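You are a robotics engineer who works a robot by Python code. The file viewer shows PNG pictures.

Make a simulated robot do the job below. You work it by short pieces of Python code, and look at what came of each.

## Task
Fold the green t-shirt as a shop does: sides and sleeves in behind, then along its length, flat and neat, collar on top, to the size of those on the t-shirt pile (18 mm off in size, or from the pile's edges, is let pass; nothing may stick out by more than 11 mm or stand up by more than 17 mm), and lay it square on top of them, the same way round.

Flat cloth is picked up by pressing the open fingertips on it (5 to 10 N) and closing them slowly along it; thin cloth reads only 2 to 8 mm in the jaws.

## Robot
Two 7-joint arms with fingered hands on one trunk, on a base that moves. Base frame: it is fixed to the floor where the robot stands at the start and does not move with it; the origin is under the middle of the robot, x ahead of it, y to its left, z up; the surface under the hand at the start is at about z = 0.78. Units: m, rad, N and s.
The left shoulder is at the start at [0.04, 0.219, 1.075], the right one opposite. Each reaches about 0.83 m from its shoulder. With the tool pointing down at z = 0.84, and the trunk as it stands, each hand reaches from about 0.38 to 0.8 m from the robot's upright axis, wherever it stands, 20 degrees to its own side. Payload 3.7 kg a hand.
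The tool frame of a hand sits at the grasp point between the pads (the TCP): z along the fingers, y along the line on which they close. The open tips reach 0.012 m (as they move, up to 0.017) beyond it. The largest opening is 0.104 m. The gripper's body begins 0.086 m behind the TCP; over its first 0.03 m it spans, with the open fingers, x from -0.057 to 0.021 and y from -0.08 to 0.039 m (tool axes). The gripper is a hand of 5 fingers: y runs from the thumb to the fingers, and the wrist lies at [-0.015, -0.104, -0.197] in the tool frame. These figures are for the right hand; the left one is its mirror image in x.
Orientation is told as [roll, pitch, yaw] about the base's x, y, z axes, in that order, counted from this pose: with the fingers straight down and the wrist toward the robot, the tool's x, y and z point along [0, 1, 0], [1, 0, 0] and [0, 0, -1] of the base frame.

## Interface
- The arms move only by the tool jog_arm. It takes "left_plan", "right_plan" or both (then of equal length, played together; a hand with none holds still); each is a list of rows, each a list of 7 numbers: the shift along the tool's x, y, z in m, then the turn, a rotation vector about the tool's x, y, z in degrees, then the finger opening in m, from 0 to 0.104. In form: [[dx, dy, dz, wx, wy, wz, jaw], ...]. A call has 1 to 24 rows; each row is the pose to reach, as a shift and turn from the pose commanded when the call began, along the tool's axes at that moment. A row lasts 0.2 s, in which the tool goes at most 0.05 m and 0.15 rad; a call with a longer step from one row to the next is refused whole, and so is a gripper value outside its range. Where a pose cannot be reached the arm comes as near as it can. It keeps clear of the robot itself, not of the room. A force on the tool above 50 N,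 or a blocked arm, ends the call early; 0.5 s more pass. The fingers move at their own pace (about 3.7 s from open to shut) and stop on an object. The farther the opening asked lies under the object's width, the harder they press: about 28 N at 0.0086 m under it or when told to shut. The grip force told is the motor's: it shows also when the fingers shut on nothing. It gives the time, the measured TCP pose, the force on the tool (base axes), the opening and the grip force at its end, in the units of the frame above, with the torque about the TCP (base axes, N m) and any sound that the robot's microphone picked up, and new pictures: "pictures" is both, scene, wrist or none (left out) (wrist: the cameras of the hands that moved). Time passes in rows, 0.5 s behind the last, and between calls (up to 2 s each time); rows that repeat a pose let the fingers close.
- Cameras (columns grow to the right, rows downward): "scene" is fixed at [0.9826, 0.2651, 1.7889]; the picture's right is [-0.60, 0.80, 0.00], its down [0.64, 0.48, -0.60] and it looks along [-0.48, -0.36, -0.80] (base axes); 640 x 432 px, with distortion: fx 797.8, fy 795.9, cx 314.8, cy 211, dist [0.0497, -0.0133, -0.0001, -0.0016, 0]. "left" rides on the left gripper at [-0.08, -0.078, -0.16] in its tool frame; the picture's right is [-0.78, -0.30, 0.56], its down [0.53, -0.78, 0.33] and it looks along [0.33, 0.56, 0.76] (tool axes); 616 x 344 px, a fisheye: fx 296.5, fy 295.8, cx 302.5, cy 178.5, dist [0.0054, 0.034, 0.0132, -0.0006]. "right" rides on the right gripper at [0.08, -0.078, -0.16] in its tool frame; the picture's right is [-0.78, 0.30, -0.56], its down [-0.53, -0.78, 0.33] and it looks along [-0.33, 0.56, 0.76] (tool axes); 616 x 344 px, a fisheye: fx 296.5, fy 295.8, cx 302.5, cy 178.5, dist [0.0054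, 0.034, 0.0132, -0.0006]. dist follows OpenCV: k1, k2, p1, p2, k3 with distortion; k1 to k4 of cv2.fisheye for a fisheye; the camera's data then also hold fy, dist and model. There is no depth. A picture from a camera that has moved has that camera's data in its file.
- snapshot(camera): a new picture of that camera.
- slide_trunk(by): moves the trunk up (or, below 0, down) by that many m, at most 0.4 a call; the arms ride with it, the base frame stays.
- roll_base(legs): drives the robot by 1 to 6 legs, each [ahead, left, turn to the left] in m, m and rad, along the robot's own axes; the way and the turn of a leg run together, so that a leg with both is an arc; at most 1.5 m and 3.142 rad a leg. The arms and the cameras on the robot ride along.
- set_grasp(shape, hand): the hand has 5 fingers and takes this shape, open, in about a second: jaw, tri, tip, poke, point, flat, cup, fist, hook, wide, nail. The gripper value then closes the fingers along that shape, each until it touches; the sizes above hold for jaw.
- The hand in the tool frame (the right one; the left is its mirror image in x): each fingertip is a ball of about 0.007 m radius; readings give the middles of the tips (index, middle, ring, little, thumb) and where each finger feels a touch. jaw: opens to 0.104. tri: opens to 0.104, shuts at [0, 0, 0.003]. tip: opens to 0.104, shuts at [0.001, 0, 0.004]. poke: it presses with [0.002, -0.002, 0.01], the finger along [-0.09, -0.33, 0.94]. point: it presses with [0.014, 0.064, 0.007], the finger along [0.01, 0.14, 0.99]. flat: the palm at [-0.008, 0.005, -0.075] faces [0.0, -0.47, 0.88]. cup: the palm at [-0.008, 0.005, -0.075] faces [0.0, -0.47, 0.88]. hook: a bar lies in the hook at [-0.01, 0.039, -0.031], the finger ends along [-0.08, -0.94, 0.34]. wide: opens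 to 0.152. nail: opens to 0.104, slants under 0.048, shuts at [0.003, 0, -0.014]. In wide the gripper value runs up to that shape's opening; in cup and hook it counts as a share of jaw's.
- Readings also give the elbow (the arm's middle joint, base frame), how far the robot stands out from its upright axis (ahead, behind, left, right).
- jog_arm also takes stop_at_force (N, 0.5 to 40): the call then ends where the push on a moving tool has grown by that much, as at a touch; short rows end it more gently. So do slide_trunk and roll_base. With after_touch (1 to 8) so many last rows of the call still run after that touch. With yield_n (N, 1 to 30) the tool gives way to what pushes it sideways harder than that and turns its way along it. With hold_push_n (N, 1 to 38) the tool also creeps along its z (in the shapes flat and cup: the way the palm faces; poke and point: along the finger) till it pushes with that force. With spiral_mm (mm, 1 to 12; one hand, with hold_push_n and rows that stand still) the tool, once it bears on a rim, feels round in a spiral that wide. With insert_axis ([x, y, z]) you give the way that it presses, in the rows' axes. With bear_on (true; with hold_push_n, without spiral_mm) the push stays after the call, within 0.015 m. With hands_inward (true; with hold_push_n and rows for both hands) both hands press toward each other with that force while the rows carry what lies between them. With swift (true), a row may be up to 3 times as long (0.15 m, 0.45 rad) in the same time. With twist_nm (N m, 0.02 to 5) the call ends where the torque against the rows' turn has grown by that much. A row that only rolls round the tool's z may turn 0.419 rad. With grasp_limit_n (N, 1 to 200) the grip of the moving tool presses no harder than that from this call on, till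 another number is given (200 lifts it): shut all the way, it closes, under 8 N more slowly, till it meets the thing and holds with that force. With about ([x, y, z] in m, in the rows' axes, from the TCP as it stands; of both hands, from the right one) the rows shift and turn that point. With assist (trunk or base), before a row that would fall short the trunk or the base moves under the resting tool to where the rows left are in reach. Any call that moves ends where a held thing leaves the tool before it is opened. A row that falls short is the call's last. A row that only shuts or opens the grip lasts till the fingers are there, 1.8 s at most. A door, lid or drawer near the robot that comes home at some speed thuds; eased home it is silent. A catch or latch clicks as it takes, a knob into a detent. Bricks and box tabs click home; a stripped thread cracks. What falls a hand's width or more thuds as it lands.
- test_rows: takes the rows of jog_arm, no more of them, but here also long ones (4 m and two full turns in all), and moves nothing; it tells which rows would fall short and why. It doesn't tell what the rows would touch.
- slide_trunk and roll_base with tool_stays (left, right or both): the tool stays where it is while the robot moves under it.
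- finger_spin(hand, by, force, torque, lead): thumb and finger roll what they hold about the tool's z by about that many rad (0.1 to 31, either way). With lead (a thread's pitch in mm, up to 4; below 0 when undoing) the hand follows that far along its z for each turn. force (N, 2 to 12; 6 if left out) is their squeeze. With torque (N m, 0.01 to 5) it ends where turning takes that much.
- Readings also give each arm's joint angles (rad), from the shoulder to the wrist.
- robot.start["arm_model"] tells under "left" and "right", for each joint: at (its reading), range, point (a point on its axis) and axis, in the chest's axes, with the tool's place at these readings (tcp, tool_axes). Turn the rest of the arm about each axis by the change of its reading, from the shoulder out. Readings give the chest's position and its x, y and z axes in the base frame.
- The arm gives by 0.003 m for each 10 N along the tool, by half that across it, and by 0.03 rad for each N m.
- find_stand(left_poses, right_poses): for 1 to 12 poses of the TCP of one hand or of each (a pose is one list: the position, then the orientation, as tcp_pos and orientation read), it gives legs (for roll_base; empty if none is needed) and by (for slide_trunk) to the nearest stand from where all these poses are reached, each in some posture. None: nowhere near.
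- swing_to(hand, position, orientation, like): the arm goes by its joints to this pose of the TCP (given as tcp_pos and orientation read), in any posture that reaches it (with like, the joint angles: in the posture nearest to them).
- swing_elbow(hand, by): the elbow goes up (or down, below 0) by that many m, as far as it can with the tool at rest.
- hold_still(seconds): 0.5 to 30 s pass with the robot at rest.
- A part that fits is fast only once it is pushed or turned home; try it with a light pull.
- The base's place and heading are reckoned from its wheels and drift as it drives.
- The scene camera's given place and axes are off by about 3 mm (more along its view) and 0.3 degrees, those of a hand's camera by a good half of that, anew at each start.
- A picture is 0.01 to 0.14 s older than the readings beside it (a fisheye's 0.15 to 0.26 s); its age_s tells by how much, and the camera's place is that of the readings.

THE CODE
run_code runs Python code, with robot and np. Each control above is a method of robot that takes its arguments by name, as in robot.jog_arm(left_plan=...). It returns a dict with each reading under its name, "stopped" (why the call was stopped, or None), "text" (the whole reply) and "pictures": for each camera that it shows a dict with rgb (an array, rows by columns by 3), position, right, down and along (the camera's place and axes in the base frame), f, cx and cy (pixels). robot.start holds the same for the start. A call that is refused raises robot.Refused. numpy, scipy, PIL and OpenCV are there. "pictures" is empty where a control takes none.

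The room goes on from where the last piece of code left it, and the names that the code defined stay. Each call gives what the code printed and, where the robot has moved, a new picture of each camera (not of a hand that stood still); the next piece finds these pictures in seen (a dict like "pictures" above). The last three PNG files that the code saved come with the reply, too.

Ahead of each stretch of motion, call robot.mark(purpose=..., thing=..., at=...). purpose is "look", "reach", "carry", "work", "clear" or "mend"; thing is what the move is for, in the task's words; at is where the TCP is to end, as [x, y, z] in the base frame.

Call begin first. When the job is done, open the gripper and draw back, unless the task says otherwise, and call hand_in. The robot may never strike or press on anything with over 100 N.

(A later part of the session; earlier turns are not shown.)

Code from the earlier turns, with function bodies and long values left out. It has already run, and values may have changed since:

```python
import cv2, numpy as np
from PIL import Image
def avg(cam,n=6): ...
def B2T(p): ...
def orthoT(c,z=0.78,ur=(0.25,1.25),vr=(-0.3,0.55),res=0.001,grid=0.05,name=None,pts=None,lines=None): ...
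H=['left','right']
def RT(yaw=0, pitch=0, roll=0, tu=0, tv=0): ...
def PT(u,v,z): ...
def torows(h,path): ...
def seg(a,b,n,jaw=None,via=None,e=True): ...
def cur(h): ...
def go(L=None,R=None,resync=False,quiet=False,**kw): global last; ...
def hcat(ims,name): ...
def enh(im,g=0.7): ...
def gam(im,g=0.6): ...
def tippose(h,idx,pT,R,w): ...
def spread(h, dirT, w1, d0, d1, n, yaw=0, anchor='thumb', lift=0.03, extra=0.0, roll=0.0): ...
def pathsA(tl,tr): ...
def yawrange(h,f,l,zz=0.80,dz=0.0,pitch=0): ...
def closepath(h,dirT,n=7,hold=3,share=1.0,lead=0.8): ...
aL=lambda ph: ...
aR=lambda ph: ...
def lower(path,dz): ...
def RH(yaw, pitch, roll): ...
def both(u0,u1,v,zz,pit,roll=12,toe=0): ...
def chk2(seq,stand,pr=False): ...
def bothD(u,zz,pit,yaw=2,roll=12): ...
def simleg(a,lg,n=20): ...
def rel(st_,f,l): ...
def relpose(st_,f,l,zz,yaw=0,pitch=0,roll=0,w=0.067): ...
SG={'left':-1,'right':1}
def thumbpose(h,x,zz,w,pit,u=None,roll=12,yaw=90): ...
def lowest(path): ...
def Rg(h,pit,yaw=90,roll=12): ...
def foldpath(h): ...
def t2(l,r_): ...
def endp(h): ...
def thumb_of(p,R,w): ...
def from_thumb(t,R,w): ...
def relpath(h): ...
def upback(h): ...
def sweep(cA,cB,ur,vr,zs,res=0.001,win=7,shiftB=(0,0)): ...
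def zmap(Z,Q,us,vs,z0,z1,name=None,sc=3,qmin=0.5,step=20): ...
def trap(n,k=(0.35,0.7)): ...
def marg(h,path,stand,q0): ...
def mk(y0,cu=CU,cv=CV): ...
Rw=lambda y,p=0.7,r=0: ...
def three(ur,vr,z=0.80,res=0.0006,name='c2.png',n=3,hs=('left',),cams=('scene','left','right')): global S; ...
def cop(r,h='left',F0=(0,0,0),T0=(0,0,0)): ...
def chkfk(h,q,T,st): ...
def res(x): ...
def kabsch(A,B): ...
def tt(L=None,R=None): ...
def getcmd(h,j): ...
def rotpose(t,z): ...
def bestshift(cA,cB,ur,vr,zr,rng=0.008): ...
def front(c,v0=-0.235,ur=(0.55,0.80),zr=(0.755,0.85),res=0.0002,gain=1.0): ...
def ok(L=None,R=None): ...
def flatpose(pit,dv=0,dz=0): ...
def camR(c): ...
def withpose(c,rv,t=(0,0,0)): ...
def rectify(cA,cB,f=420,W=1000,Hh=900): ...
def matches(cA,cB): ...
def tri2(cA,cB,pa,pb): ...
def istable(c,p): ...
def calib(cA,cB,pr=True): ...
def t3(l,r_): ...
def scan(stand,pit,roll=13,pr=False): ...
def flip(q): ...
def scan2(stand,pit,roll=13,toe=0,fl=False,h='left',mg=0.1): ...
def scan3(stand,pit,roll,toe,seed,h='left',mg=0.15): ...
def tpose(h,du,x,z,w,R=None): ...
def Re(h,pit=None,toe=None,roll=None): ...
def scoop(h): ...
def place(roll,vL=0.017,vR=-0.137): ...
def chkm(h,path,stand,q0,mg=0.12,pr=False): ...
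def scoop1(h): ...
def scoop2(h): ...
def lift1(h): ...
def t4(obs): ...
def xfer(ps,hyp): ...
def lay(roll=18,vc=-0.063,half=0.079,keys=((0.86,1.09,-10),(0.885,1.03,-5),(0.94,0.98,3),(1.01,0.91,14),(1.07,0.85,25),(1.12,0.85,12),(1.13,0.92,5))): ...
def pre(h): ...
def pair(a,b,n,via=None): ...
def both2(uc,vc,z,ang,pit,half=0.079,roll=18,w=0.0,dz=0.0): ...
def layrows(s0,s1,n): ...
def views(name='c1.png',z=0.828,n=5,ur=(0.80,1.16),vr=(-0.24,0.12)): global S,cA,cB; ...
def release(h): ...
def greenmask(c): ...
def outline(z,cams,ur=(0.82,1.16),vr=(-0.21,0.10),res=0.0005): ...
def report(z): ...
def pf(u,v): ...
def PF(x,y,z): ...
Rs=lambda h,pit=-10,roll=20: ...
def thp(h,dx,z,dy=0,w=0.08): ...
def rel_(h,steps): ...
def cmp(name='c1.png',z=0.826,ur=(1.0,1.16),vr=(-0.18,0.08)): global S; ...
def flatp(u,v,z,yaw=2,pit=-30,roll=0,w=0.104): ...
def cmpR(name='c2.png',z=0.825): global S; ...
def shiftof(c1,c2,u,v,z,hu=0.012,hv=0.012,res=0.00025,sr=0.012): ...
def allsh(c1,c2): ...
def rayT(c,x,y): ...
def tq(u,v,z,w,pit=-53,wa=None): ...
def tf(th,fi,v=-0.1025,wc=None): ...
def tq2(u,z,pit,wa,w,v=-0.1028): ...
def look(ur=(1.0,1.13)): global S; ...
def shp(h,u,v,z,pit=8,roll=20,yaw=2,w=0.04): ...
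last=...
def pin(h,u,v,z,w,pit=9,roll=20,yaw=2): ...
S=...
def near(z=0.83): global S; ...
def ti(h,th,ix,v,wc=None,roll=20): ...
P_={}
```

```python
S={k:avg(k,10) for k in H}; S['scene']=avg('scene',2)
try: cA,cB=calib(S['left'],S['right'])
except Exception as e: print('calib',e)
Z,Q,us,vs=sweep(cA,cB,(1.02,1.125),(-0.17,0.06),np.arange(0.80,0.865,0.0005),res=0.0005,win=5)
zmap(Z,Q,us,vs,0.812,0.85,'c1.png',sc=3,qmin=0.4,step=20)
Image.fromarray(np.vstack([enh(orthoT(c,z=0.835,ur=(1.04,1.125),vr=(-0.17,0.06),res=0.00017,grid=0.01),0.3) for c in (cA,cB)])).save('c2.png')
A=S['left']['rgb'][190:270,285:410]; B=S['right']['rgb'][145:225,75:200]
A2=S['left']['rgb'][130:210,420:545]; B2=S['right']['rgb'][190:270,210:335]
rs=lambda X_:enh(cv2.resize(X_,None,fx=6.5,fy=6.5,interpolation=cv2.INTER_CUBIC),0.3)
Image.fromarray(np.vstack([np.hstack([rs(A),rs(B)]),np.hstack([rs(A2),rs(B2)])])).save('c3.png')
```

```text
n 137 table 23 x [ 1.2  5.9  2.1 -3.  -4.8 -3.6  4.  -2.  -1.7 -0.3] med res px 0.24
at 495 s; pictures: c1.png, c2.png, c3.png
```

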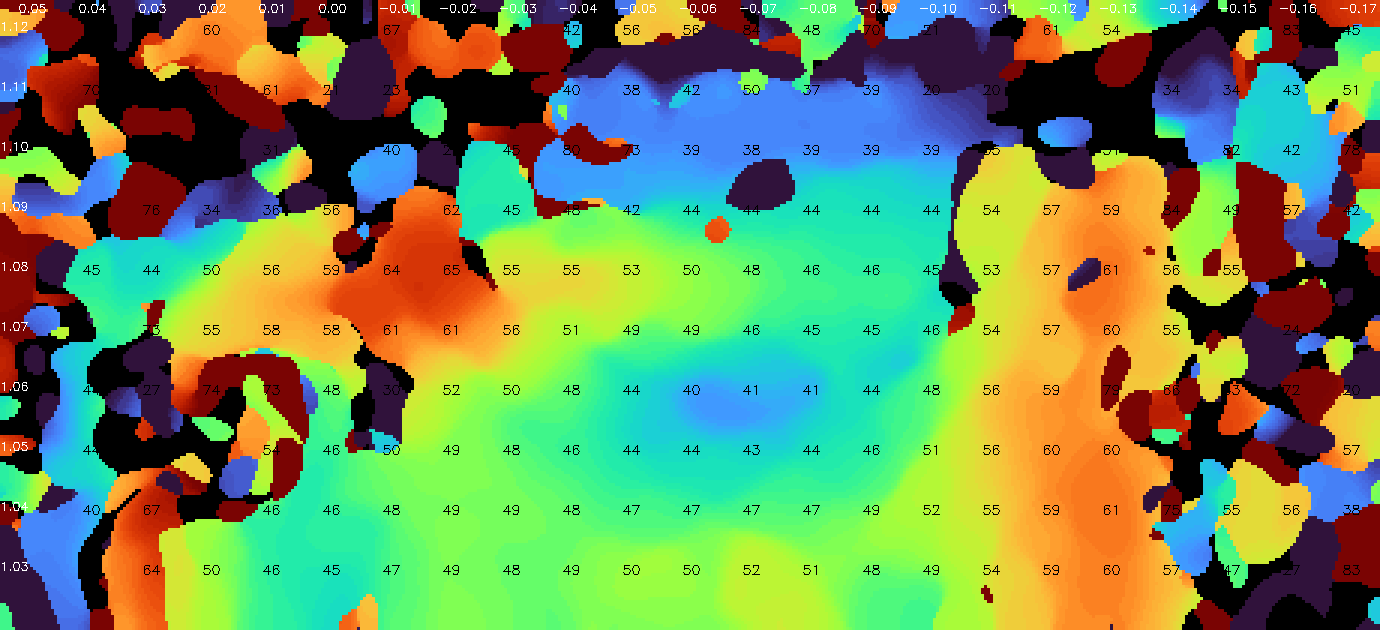

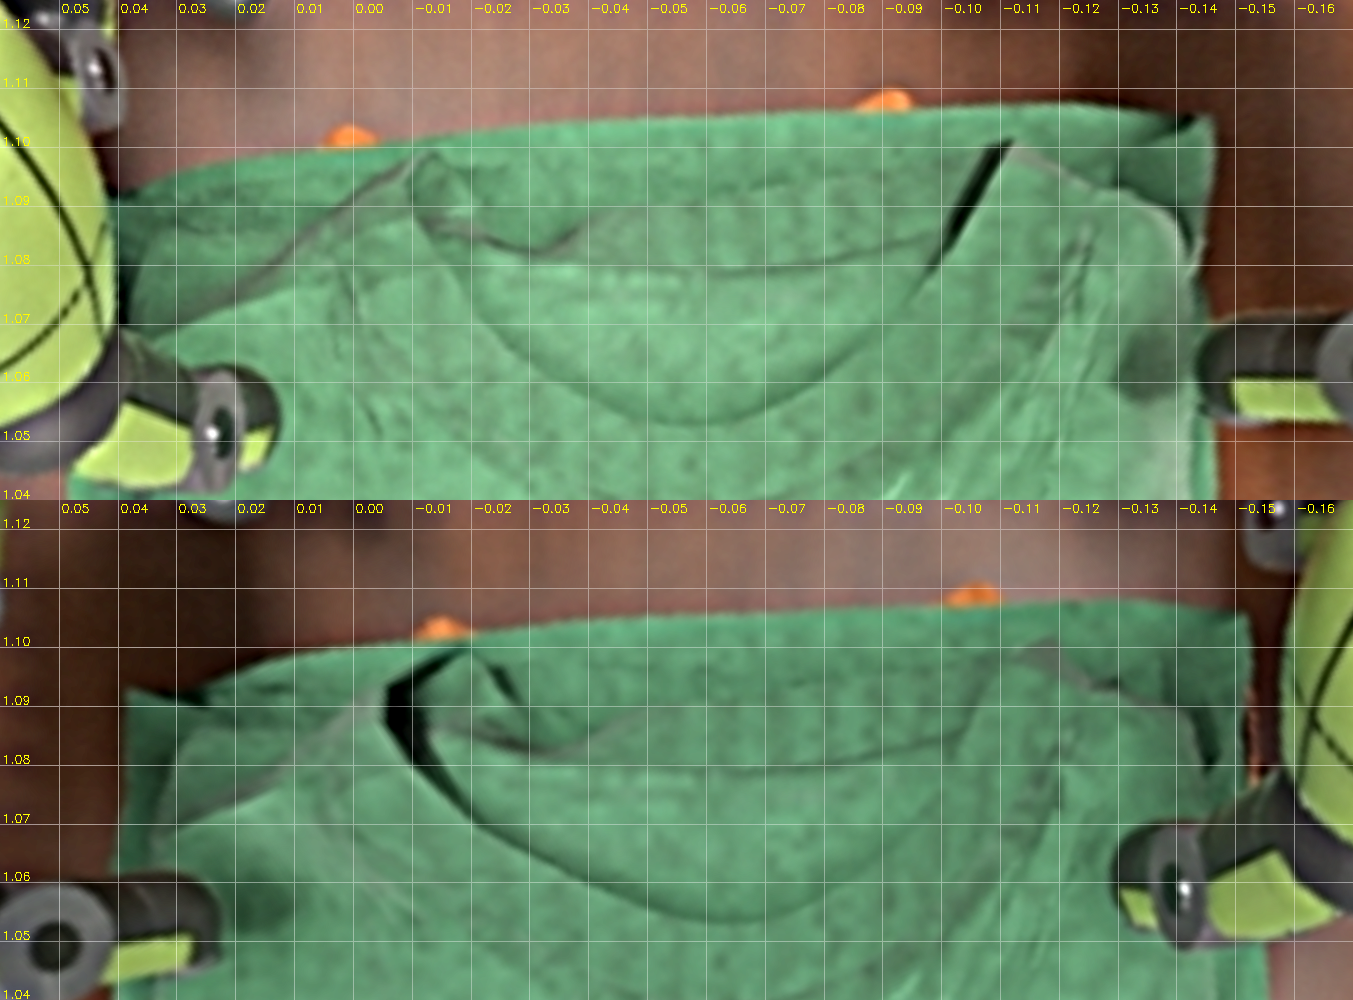

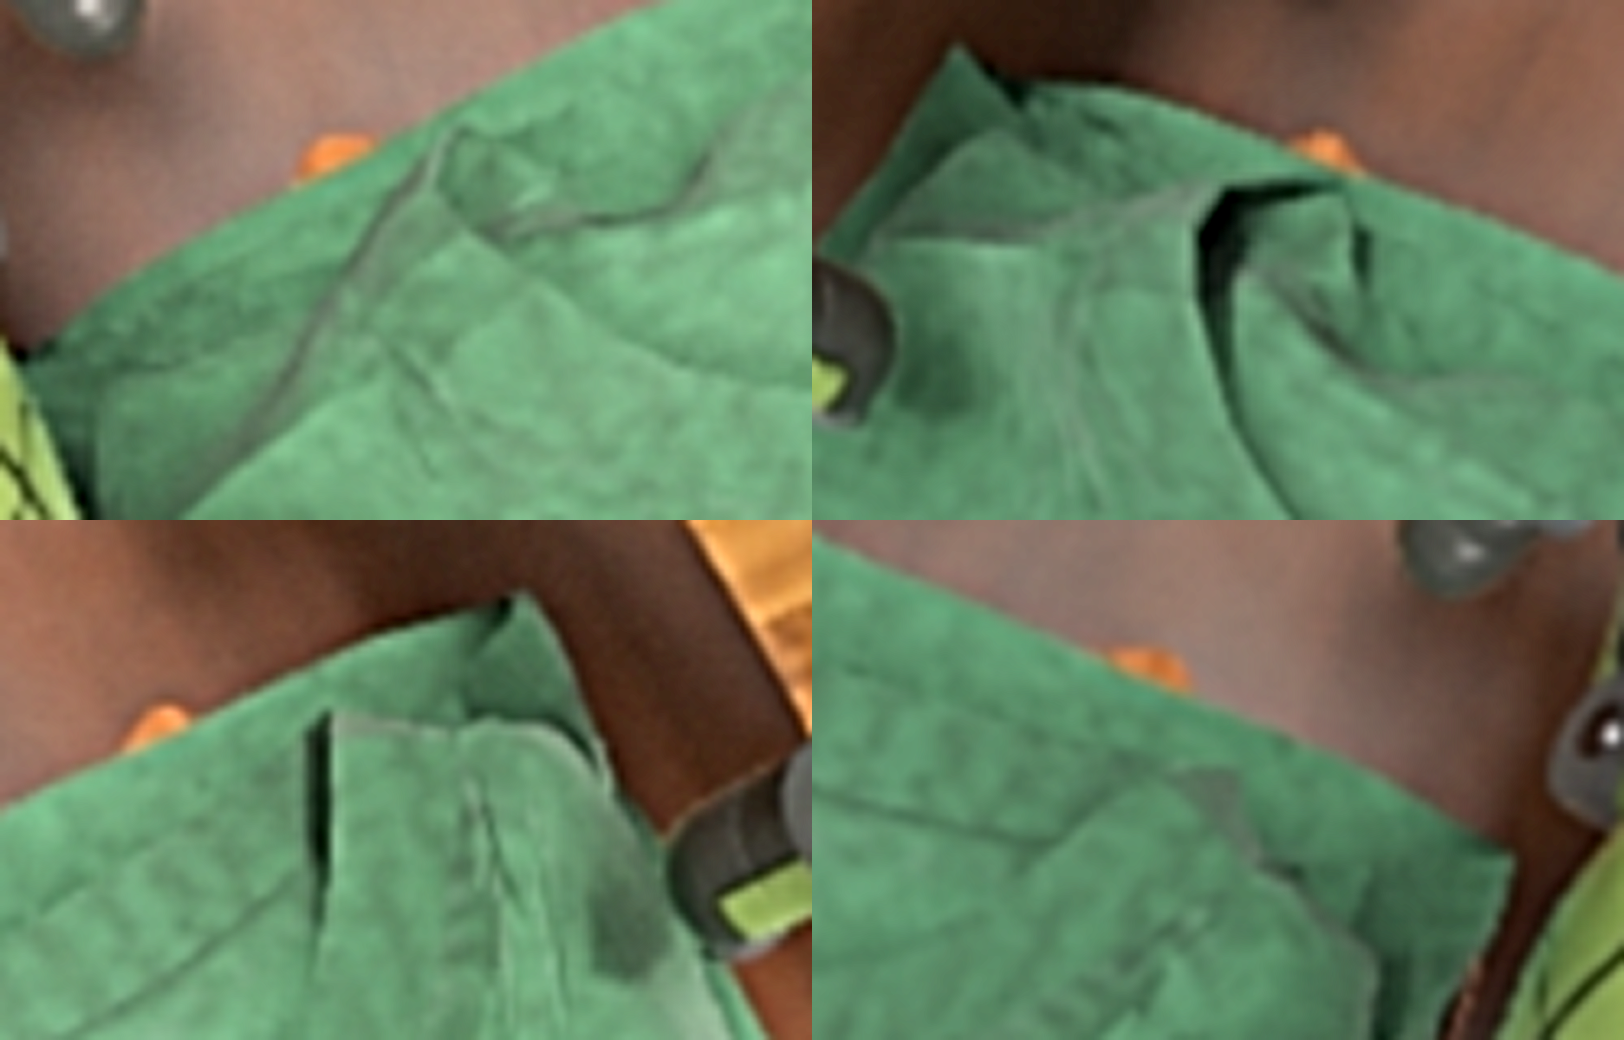

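```python
def ixp(h,u,v,z,pit=17,roll=24,w=0.060):
    R_=RT(yaw=2,pitch=pit,roll=SG[h]*roll); return (PT(u,v,z)-R_@np.array([0,w/2+0.0072,0.0032]),R_,w)
XS={'left':(1.089,-0.001,0.831),'right':(1.094,-0.119,0.833)}
P_={}
for h in H:
    u,v,z=XS[h]; a=cur(h); hi=ixp(h,u+0.003,v,0.858)
    P_[h]=seg(a,hi,5,via=a[0]+np.array([-0.005,0,0.025]))
    P_[h]+=[ixp(h,u+du,v,z+dz_) for du,dz_ in ((0.002,0.018),(0.001,0.009),(0,0.002),(0.001,0),(0.005,-0.001),(0.010,-0.002),(0.015,-0.003),(0.020,-0.0035),(0.025,-0.003),(0.030,0.002),(0.034,0.012),(0.036,0.024),(0.036,0.024))]
    print(h,'thumb z min',min(B2T(thumb_of(*p))[2] for p in P_[h]))
if ok(P_['left'],P_['right']):
    robot.mark(purpose='work',thing='green t-shirt: smooth the shoulders and collar flat',at=list(map(float,P_['right'][-1][0])))
    r=go(P_['left'],P_['right']); near()
```

```text
left thumb z min 0.8495148919159748
right thumb z min 0.8515148919159748
t 499.4 stopped None
left T [ 1.0896e+00 -7.0000e-04  8.6880e-01] cmdT [ 1.0903e+00 -9.0000e-04  8.6870e-01] rpyT [-24.1  17.    2.2] F [-0.2, 0.5, -0.8] w 0.0588 gf 0.1
   tipsT [[1.1243, -0.0, 0.8544], [1.0968, 0.0266, 0.9083], [1.0927, 0.0438, 0.9094], [1.0532, -0.0029, 0.8767]] q [1.639, 0.499, -1.847, 0.859, 2.208, -1.117, -0.052]
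right T [ 1.0951 -0.1215  0.8706] cmdT [ 1.0953 -0.1215  0.8707] rpyT [23.9 17.   2.1] F [0.8, 0.0, -0.9] w 0.0602 gf 0.2
   tipsT [[1.1301, -0.1187, 0.8567], [1.1048, -0.1484, 0.9087], [1.1017, -0.1668, 0.9112], [1.0586, -0.1224, 0.8783]] q [1.637, 0.211, -1.724, 1.438, 1.216, -1.173, 1.984]
at 499 s; pictures: scene, right, left, c2.png, c1.png
```

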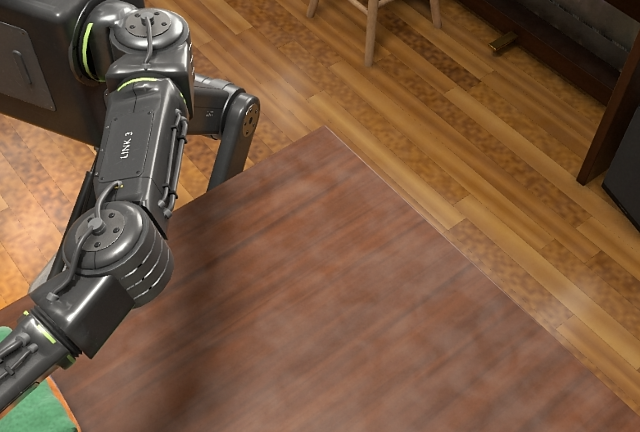

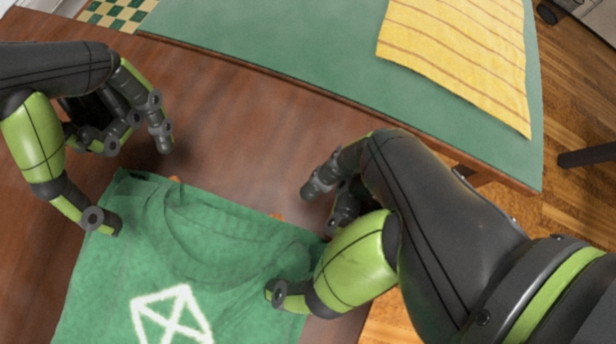

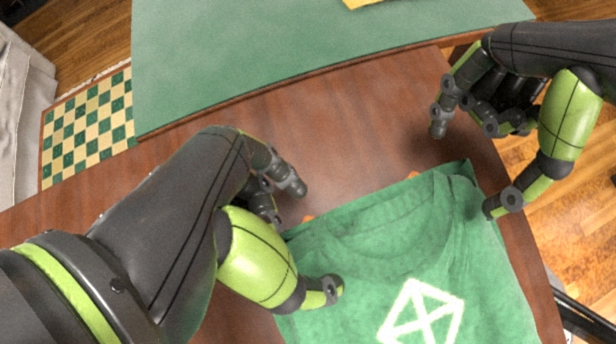

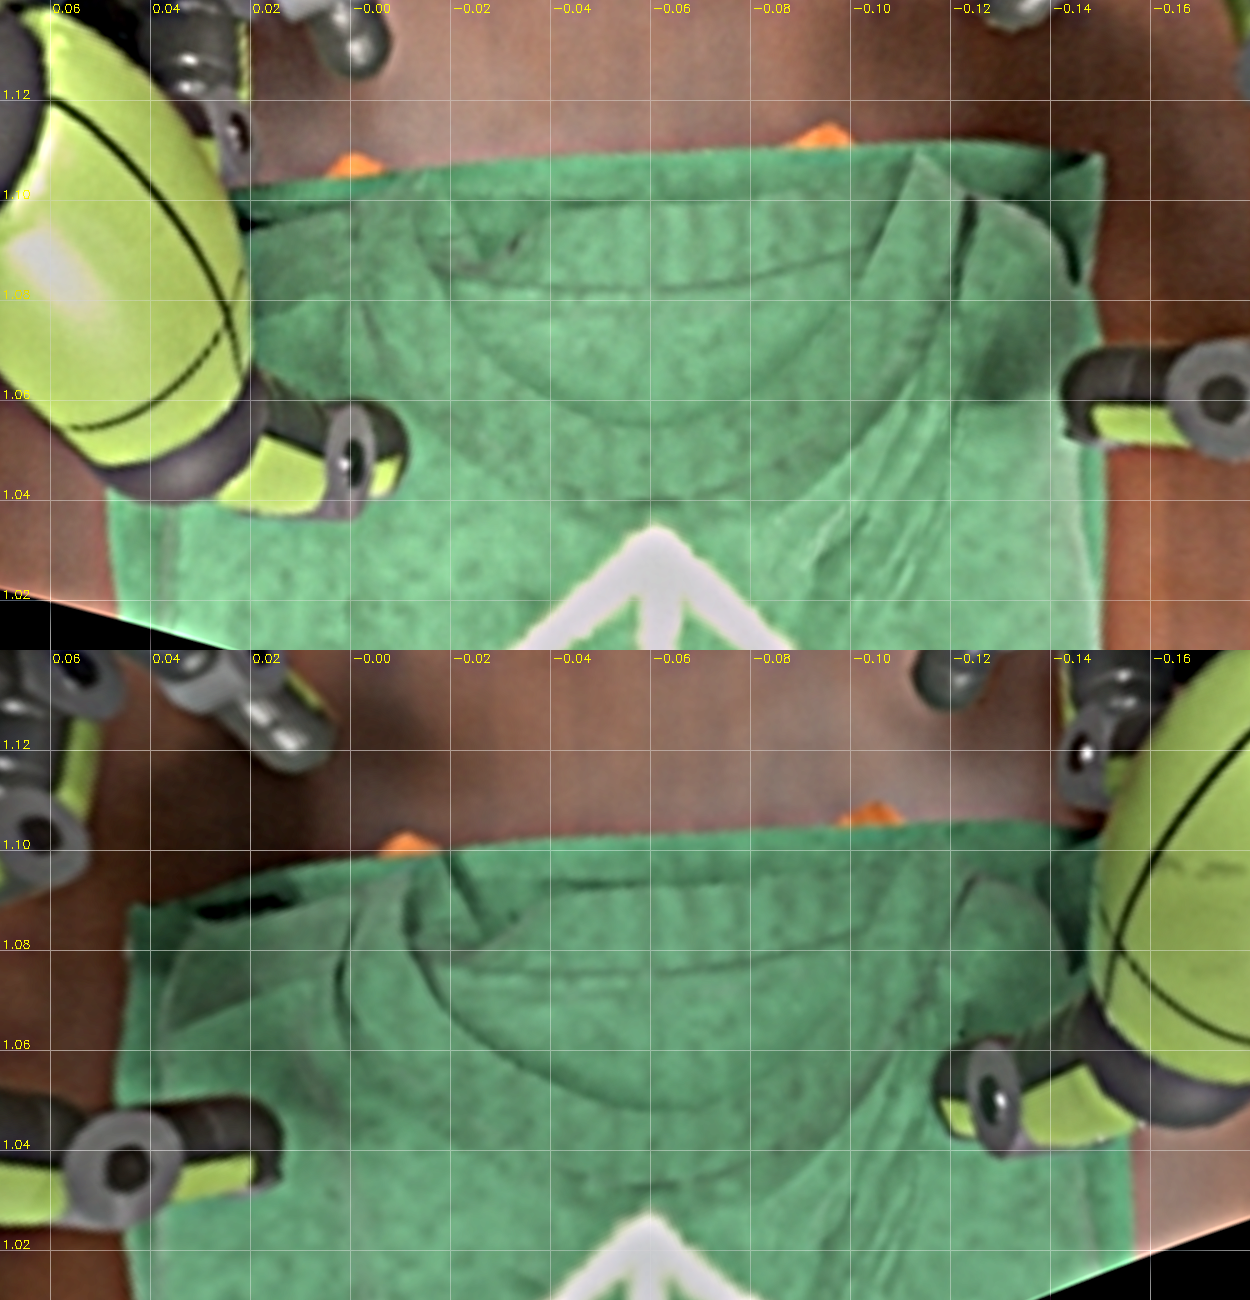

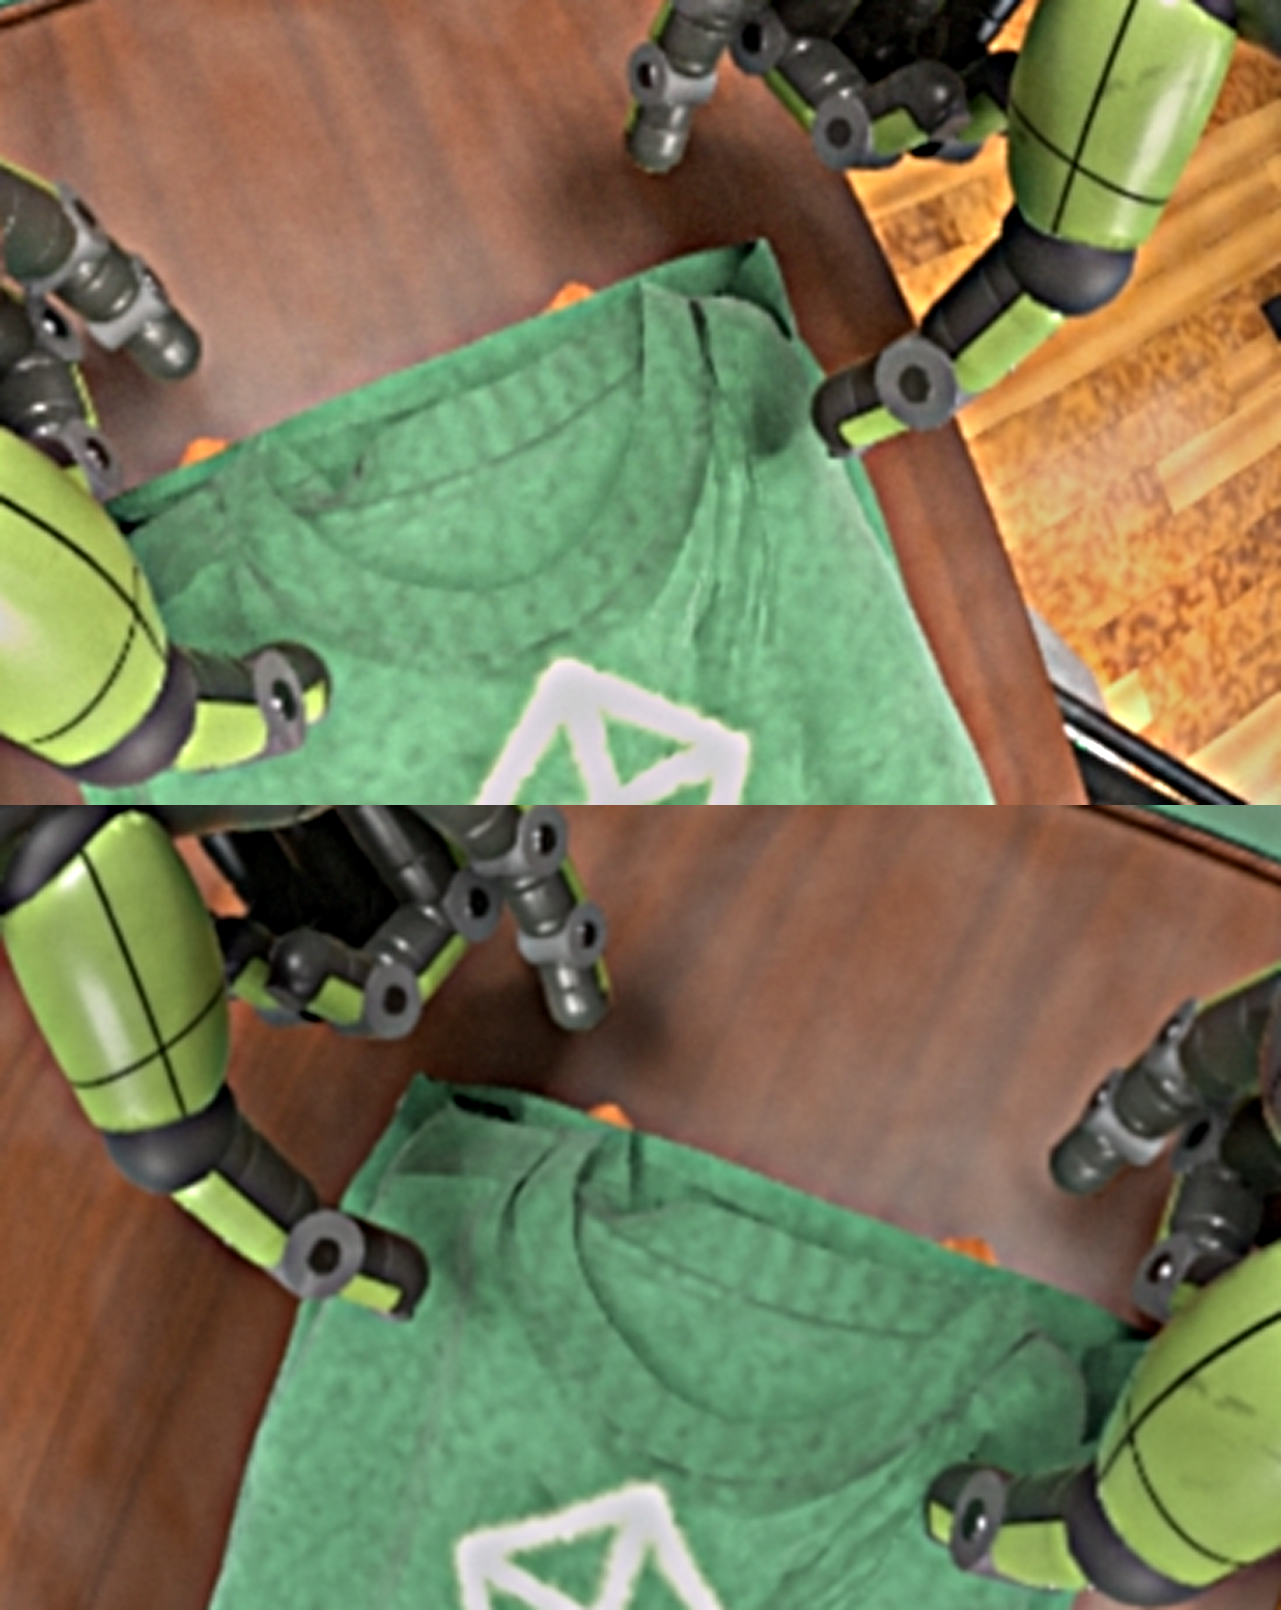

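```python
V=both2(0.975,-0.055,0.985,2.5,9,half=0.105,roll=14,w=0.084)
P0={h:cur(h) for h in H}
Ls,Rs_=pair(P0,V,9,via=(P0['left'][0]+P0['right'][0])/2+np.array([0,0,0.08]))
if ok(Ls,Rs_):
    robot.mark(purpose='clear',thing='green t-shirt',at=list(map(float,Rs_[-1][0])))
    r=go(Ls+[Ls[-1]],Rs_+[Rs_[-1]])
    views('c1.png',z=0.828,n=8)
    report(0.825)
    Z,Q,us,vs=sweep(cA,cB,(0.84,1.14),(-0.19,0.09),np.arange(0.80,0.875,0.001))
    zmap(Z,Q,us,vs,0.81,0.865,'c2.png',sc=3,qmin=0.4)
    V_,U_=np.meshgrid(vs,us); m=(Q>0.5)&(U_>0.885)&(U_<1.09)&(V_>-0.135)&(V_<0.025)
    print(np.percentile(Z[m]-0.78,[5,25,50,75,95,99]))
    Image.fromarray(np.hstack([enh(cv2.resize(S['left']['rgb'][80:344,300:560],None,fx=3.5,fy=3.5,interpolation=cv2.INTER_CUBIC),0.3),enh(cv2.resize(S['right']['rgb'][80:344,45:305],None,fx=3.5,fy=3.5,interpolation=cv2.INTER_CUBIC),0.3)])).save('c3.png')
```

```text
t 502.4 stopped None
left T [0.9706 0.05   0.9848] cmdT [0.9704 0.0499 0.985 ] rpyT [-14.1   8.9   2.5] F [-0.5, 0.5, -0.6] w 0.084 gf 0.1
   tipsT [[1.0185, 0.0512, 0.9735], [0.9729, 0.0697, 1.0291], [0.9691, 0.0867, 1.0327], [0.9211, 0.0464, 0.9902]] q [1.983, 0.972, -1.878, 1.45, 2.018, -1.143, 0.061]
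right T [ 0.9798 -0.1597  0.9848] cmdT [ 0.9796 -0.1599  0.985 ] rpyT [14.   9.   2.5] F [1.1, -0.1, -0.7] w 0.0864 gf 0.0
   tipsT [[1.0277, -0.1565, 0.9727], [0.9847, -0.1796, 1.0278], [0.9819, -0.1976, 1.0329], [0.9303, -0.1612, 0.9895]] q [1.929, 0.11, -1.614, 1.733, 1.395, -1.574, 2.164]
n 397 table 70 x [ 1.9  6.   2.6  2.5 -4.9 -4.1  3.2 -2.2 -1.2 -0.3] med res px 0.21
z 0.825 along:  [(0.085, -0.113, 0.104), (0.05, -0.114, 0.11), (0.0, -0.115, 0.116), (-0.05, -0.112, 0.114), (-0.08, -0.115, 0.113)]
      across: [(-0.095, 0.098, -0.098), (-0.05, 0.099, -0.096), (0.0, 0.103, -0.095), (0.05, 0.104, -0.098), (0.09, 0.101, -0.096)]
[0.045 0.048 0.051 0.057 0.061 0.062]
at 502 s; pictures: scene, right, left, c1.png, c2.png, c3.png
```

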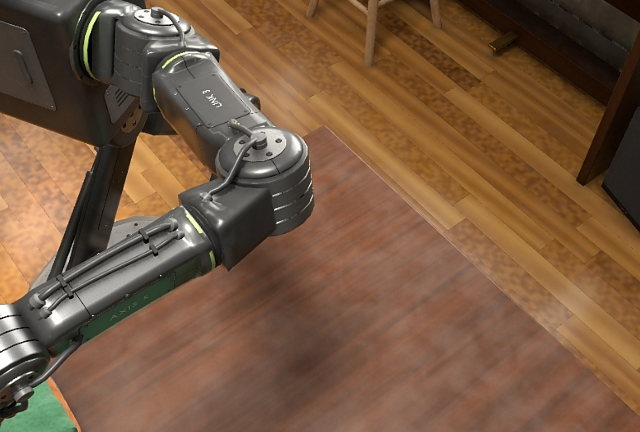

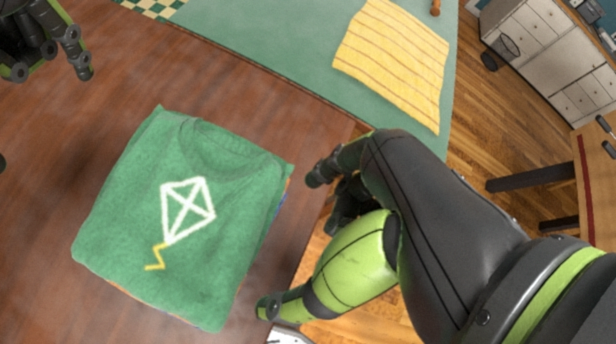

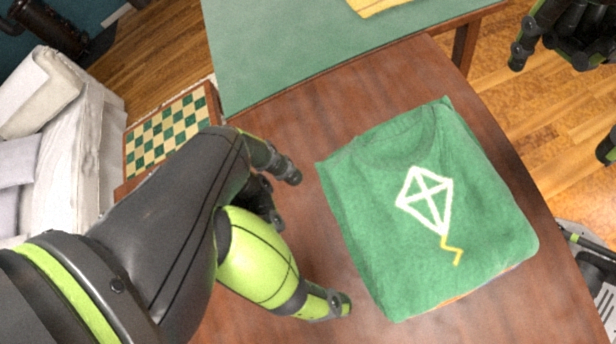

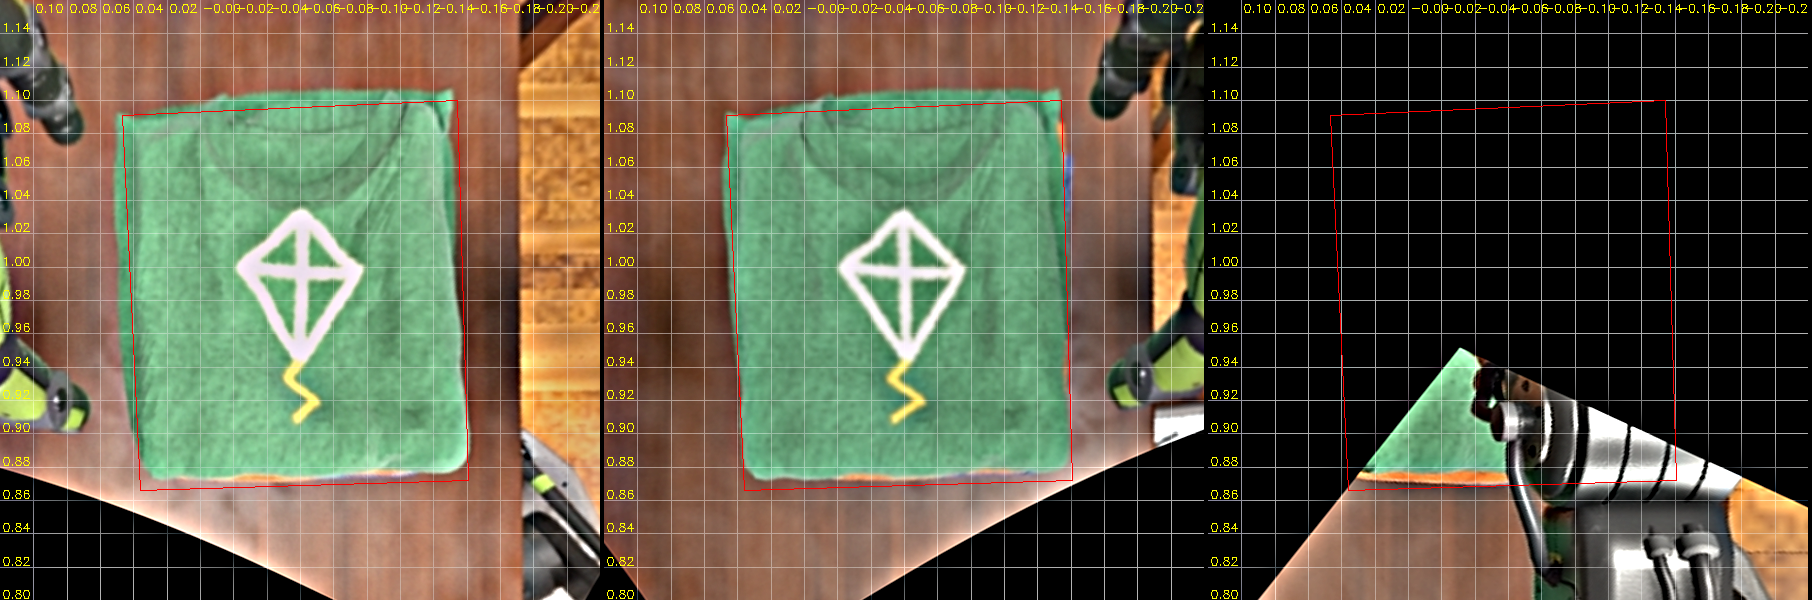

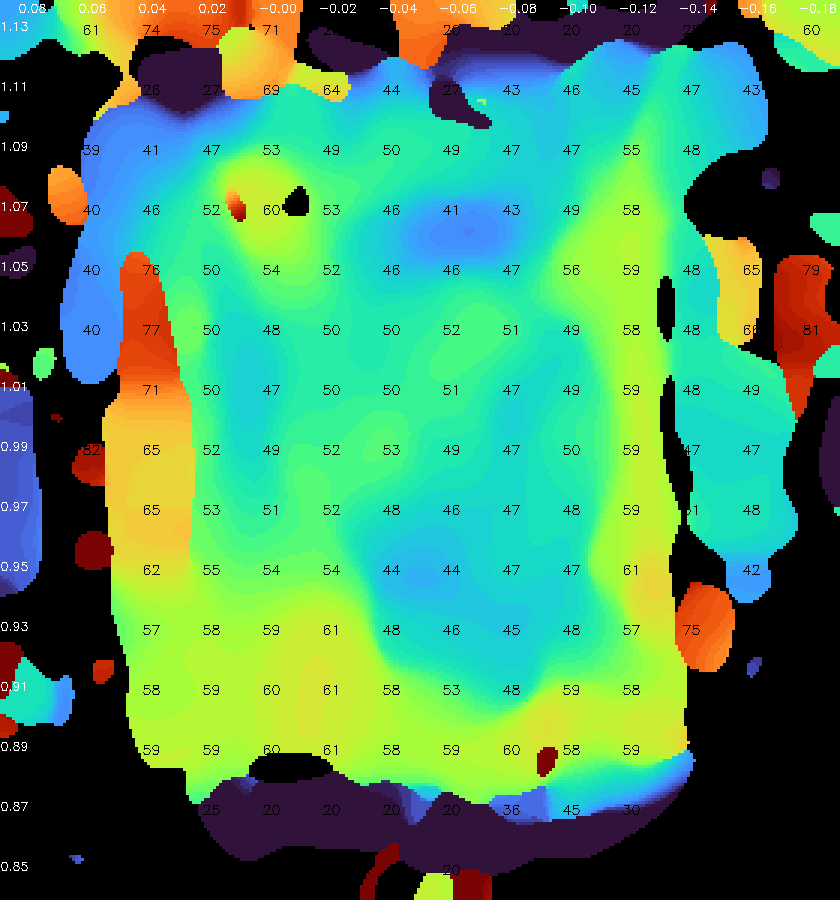

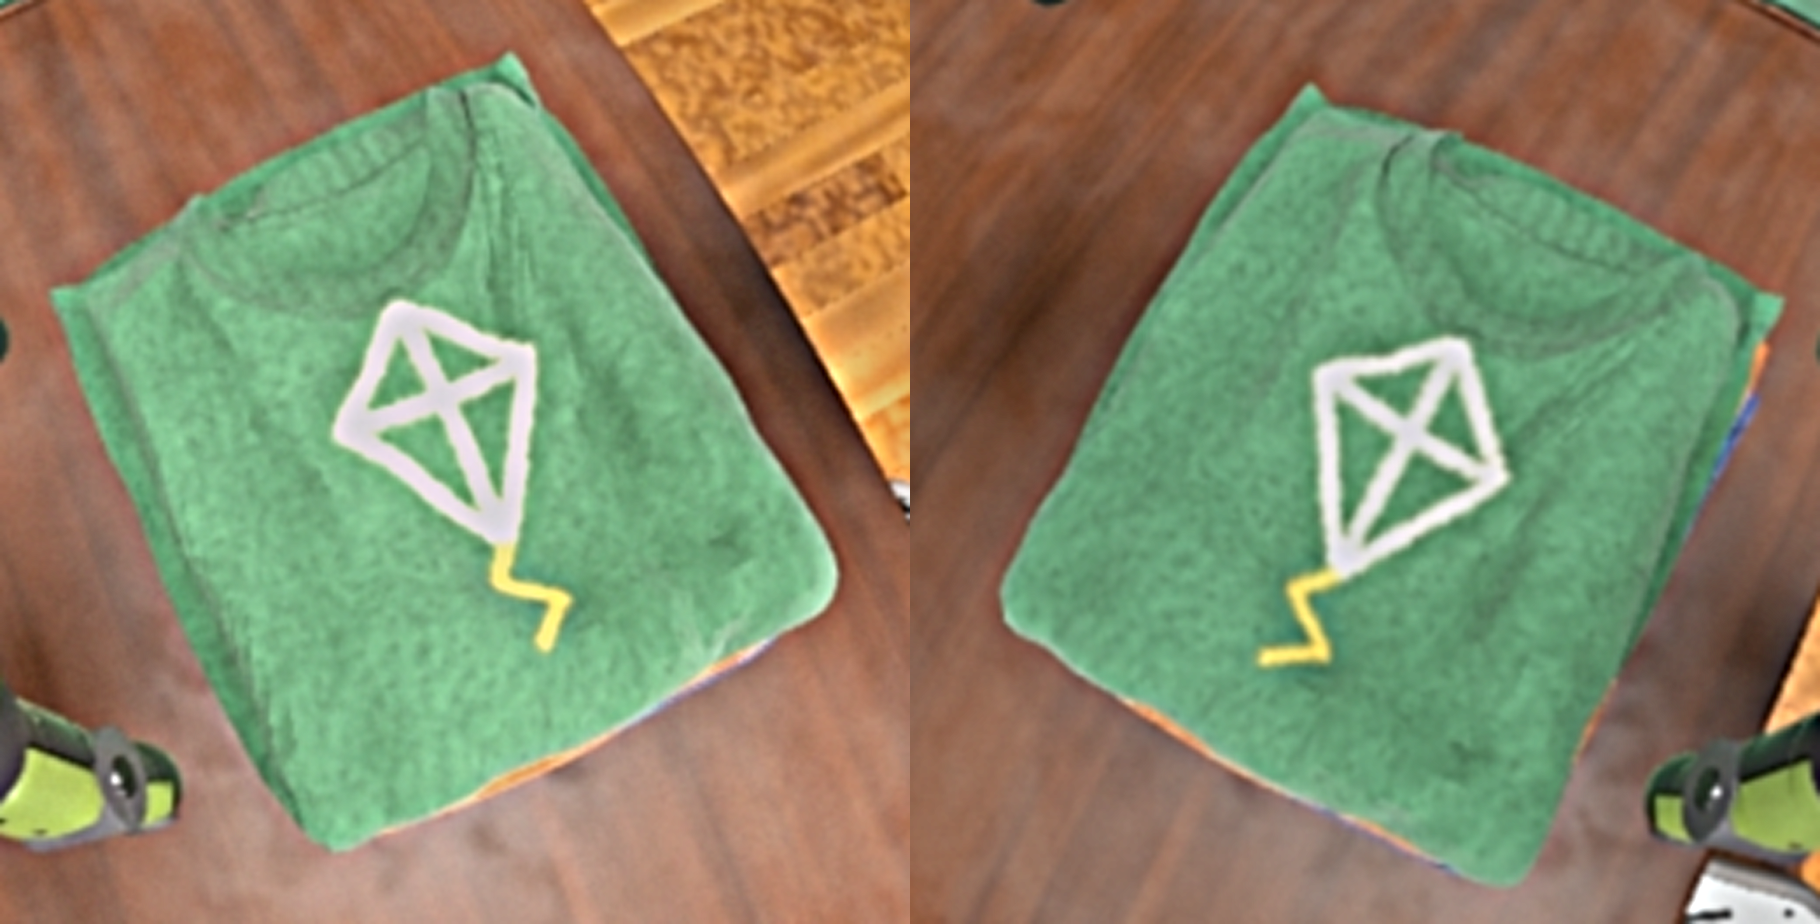

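```python
S['left']=avg('left',16); S['right']=avg('right',16)
cA,cB=calib(S['left'],S['right'])
Z,Q,us,vs=sweep(cA,cB,(0.86,1.12),(-0.17,0.065),np.arange(0.805,0.86,0.0005),res=0.0007,win=4)
zmap(Z,Q,us,vs,0.815,0.85,'c1.png',sc=3,qmin=0.55,step=14)
V_,U_=np.meshgrid(vs,us); m=(Q>0.6)&(U_>0.88)&(U_<1.095)&(V_>-0.14)&(V_<0.03)
print(np.percentile(Z[m]-0.78,[5,25,50,75,95,99]))
rows=[]
for z in (0.83,0.84):
    rows.append(np.hstack([enh(orthoT(c,z=z,ur=(0.86,1.12),vr=vr,res=0.0003,grid=0.01),0.3) for vr in ((0.005,0.065),(-0.175,-0.115)) for c in (cA,cB)]))
Image.fromarray(np.hstack(rows)).save('c2.png')
```

```text
n 427 table 76 x [ 1.2  6.7  2.5 -1.1 -2.7 -4.1  3.7 -1.1 -0.6 -0.1] med res px 0.18
[0.044  0.048  0.0525 0.0585 0.0625 0.066 ]
at 502 s; pictures: c1.png, c2.png
```

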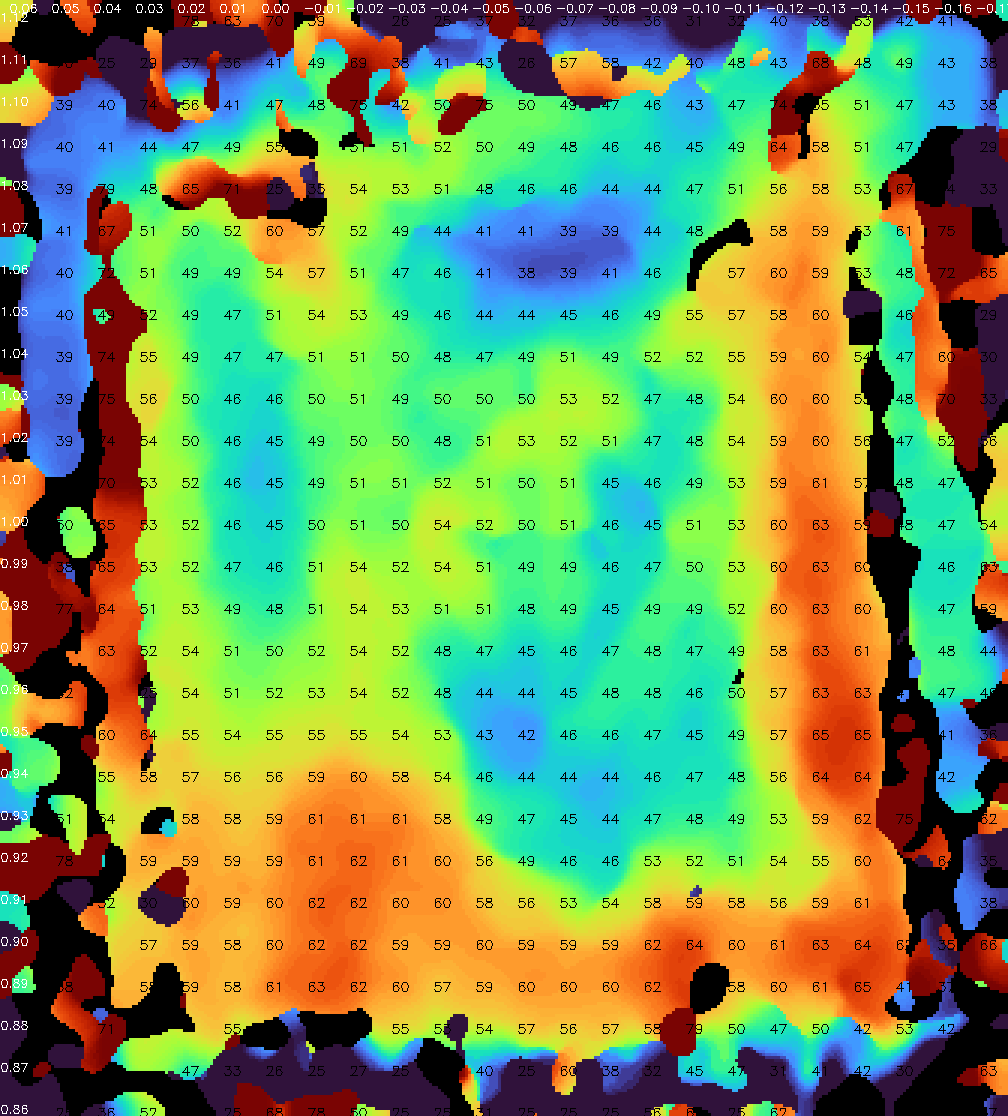

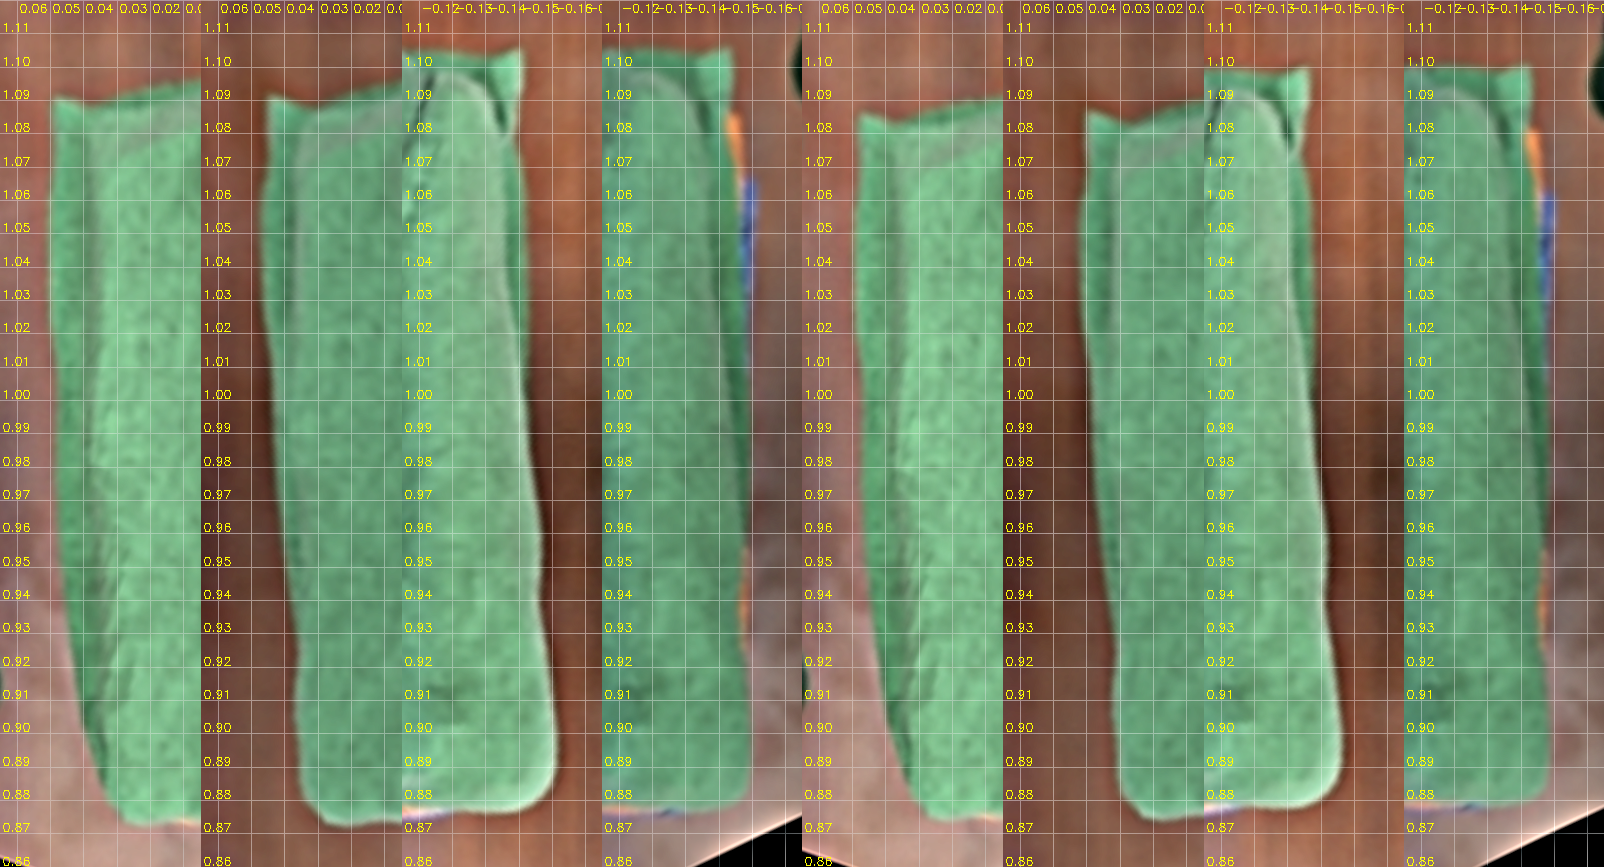

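```python
def tst(L=None,R=None):
    args={}
    if L: args['left_plan']=torows('left',L)
    if R: args['right_plan']=torows('right',R)
    print(robot.test_rows(**args)['text'].split(' fingertips')[0][:500])
for yw in (4,12):
    tst([flatp(0.96,-0.05,0.93,yw,-10,-5),flatp(0.99,-0.14,0.81,yw,-32),flatp(0.99,-0.15,0.745,yw,-32)])
for yw in (92,85):
    tst(None,[flatp(0.95,-0.14,0.95,45,-10),flatp(0.905,-0.06,0.81,yw,-32),flatp(0.905,-0.055,0.745,yw,-32)])
    tst(None,[flatp(0.95,-0.14,0.95,45,-10),flatp(0.97,-0.17,0.81,yw,-32),flatp(0.97,-0.18,0.745,yw,-32)])
print(last['trunk travel left (down, up)'] if 'trunk travel left (down, up)' in last else '')
```

```text
every row is in reach
left
every row is in reach
left
every row is in reach
right
every row is in reach
right
every row is in reach
right
every row is in reach
right
[-0.32, 0.152]
at 502 s; pictures: scene
```

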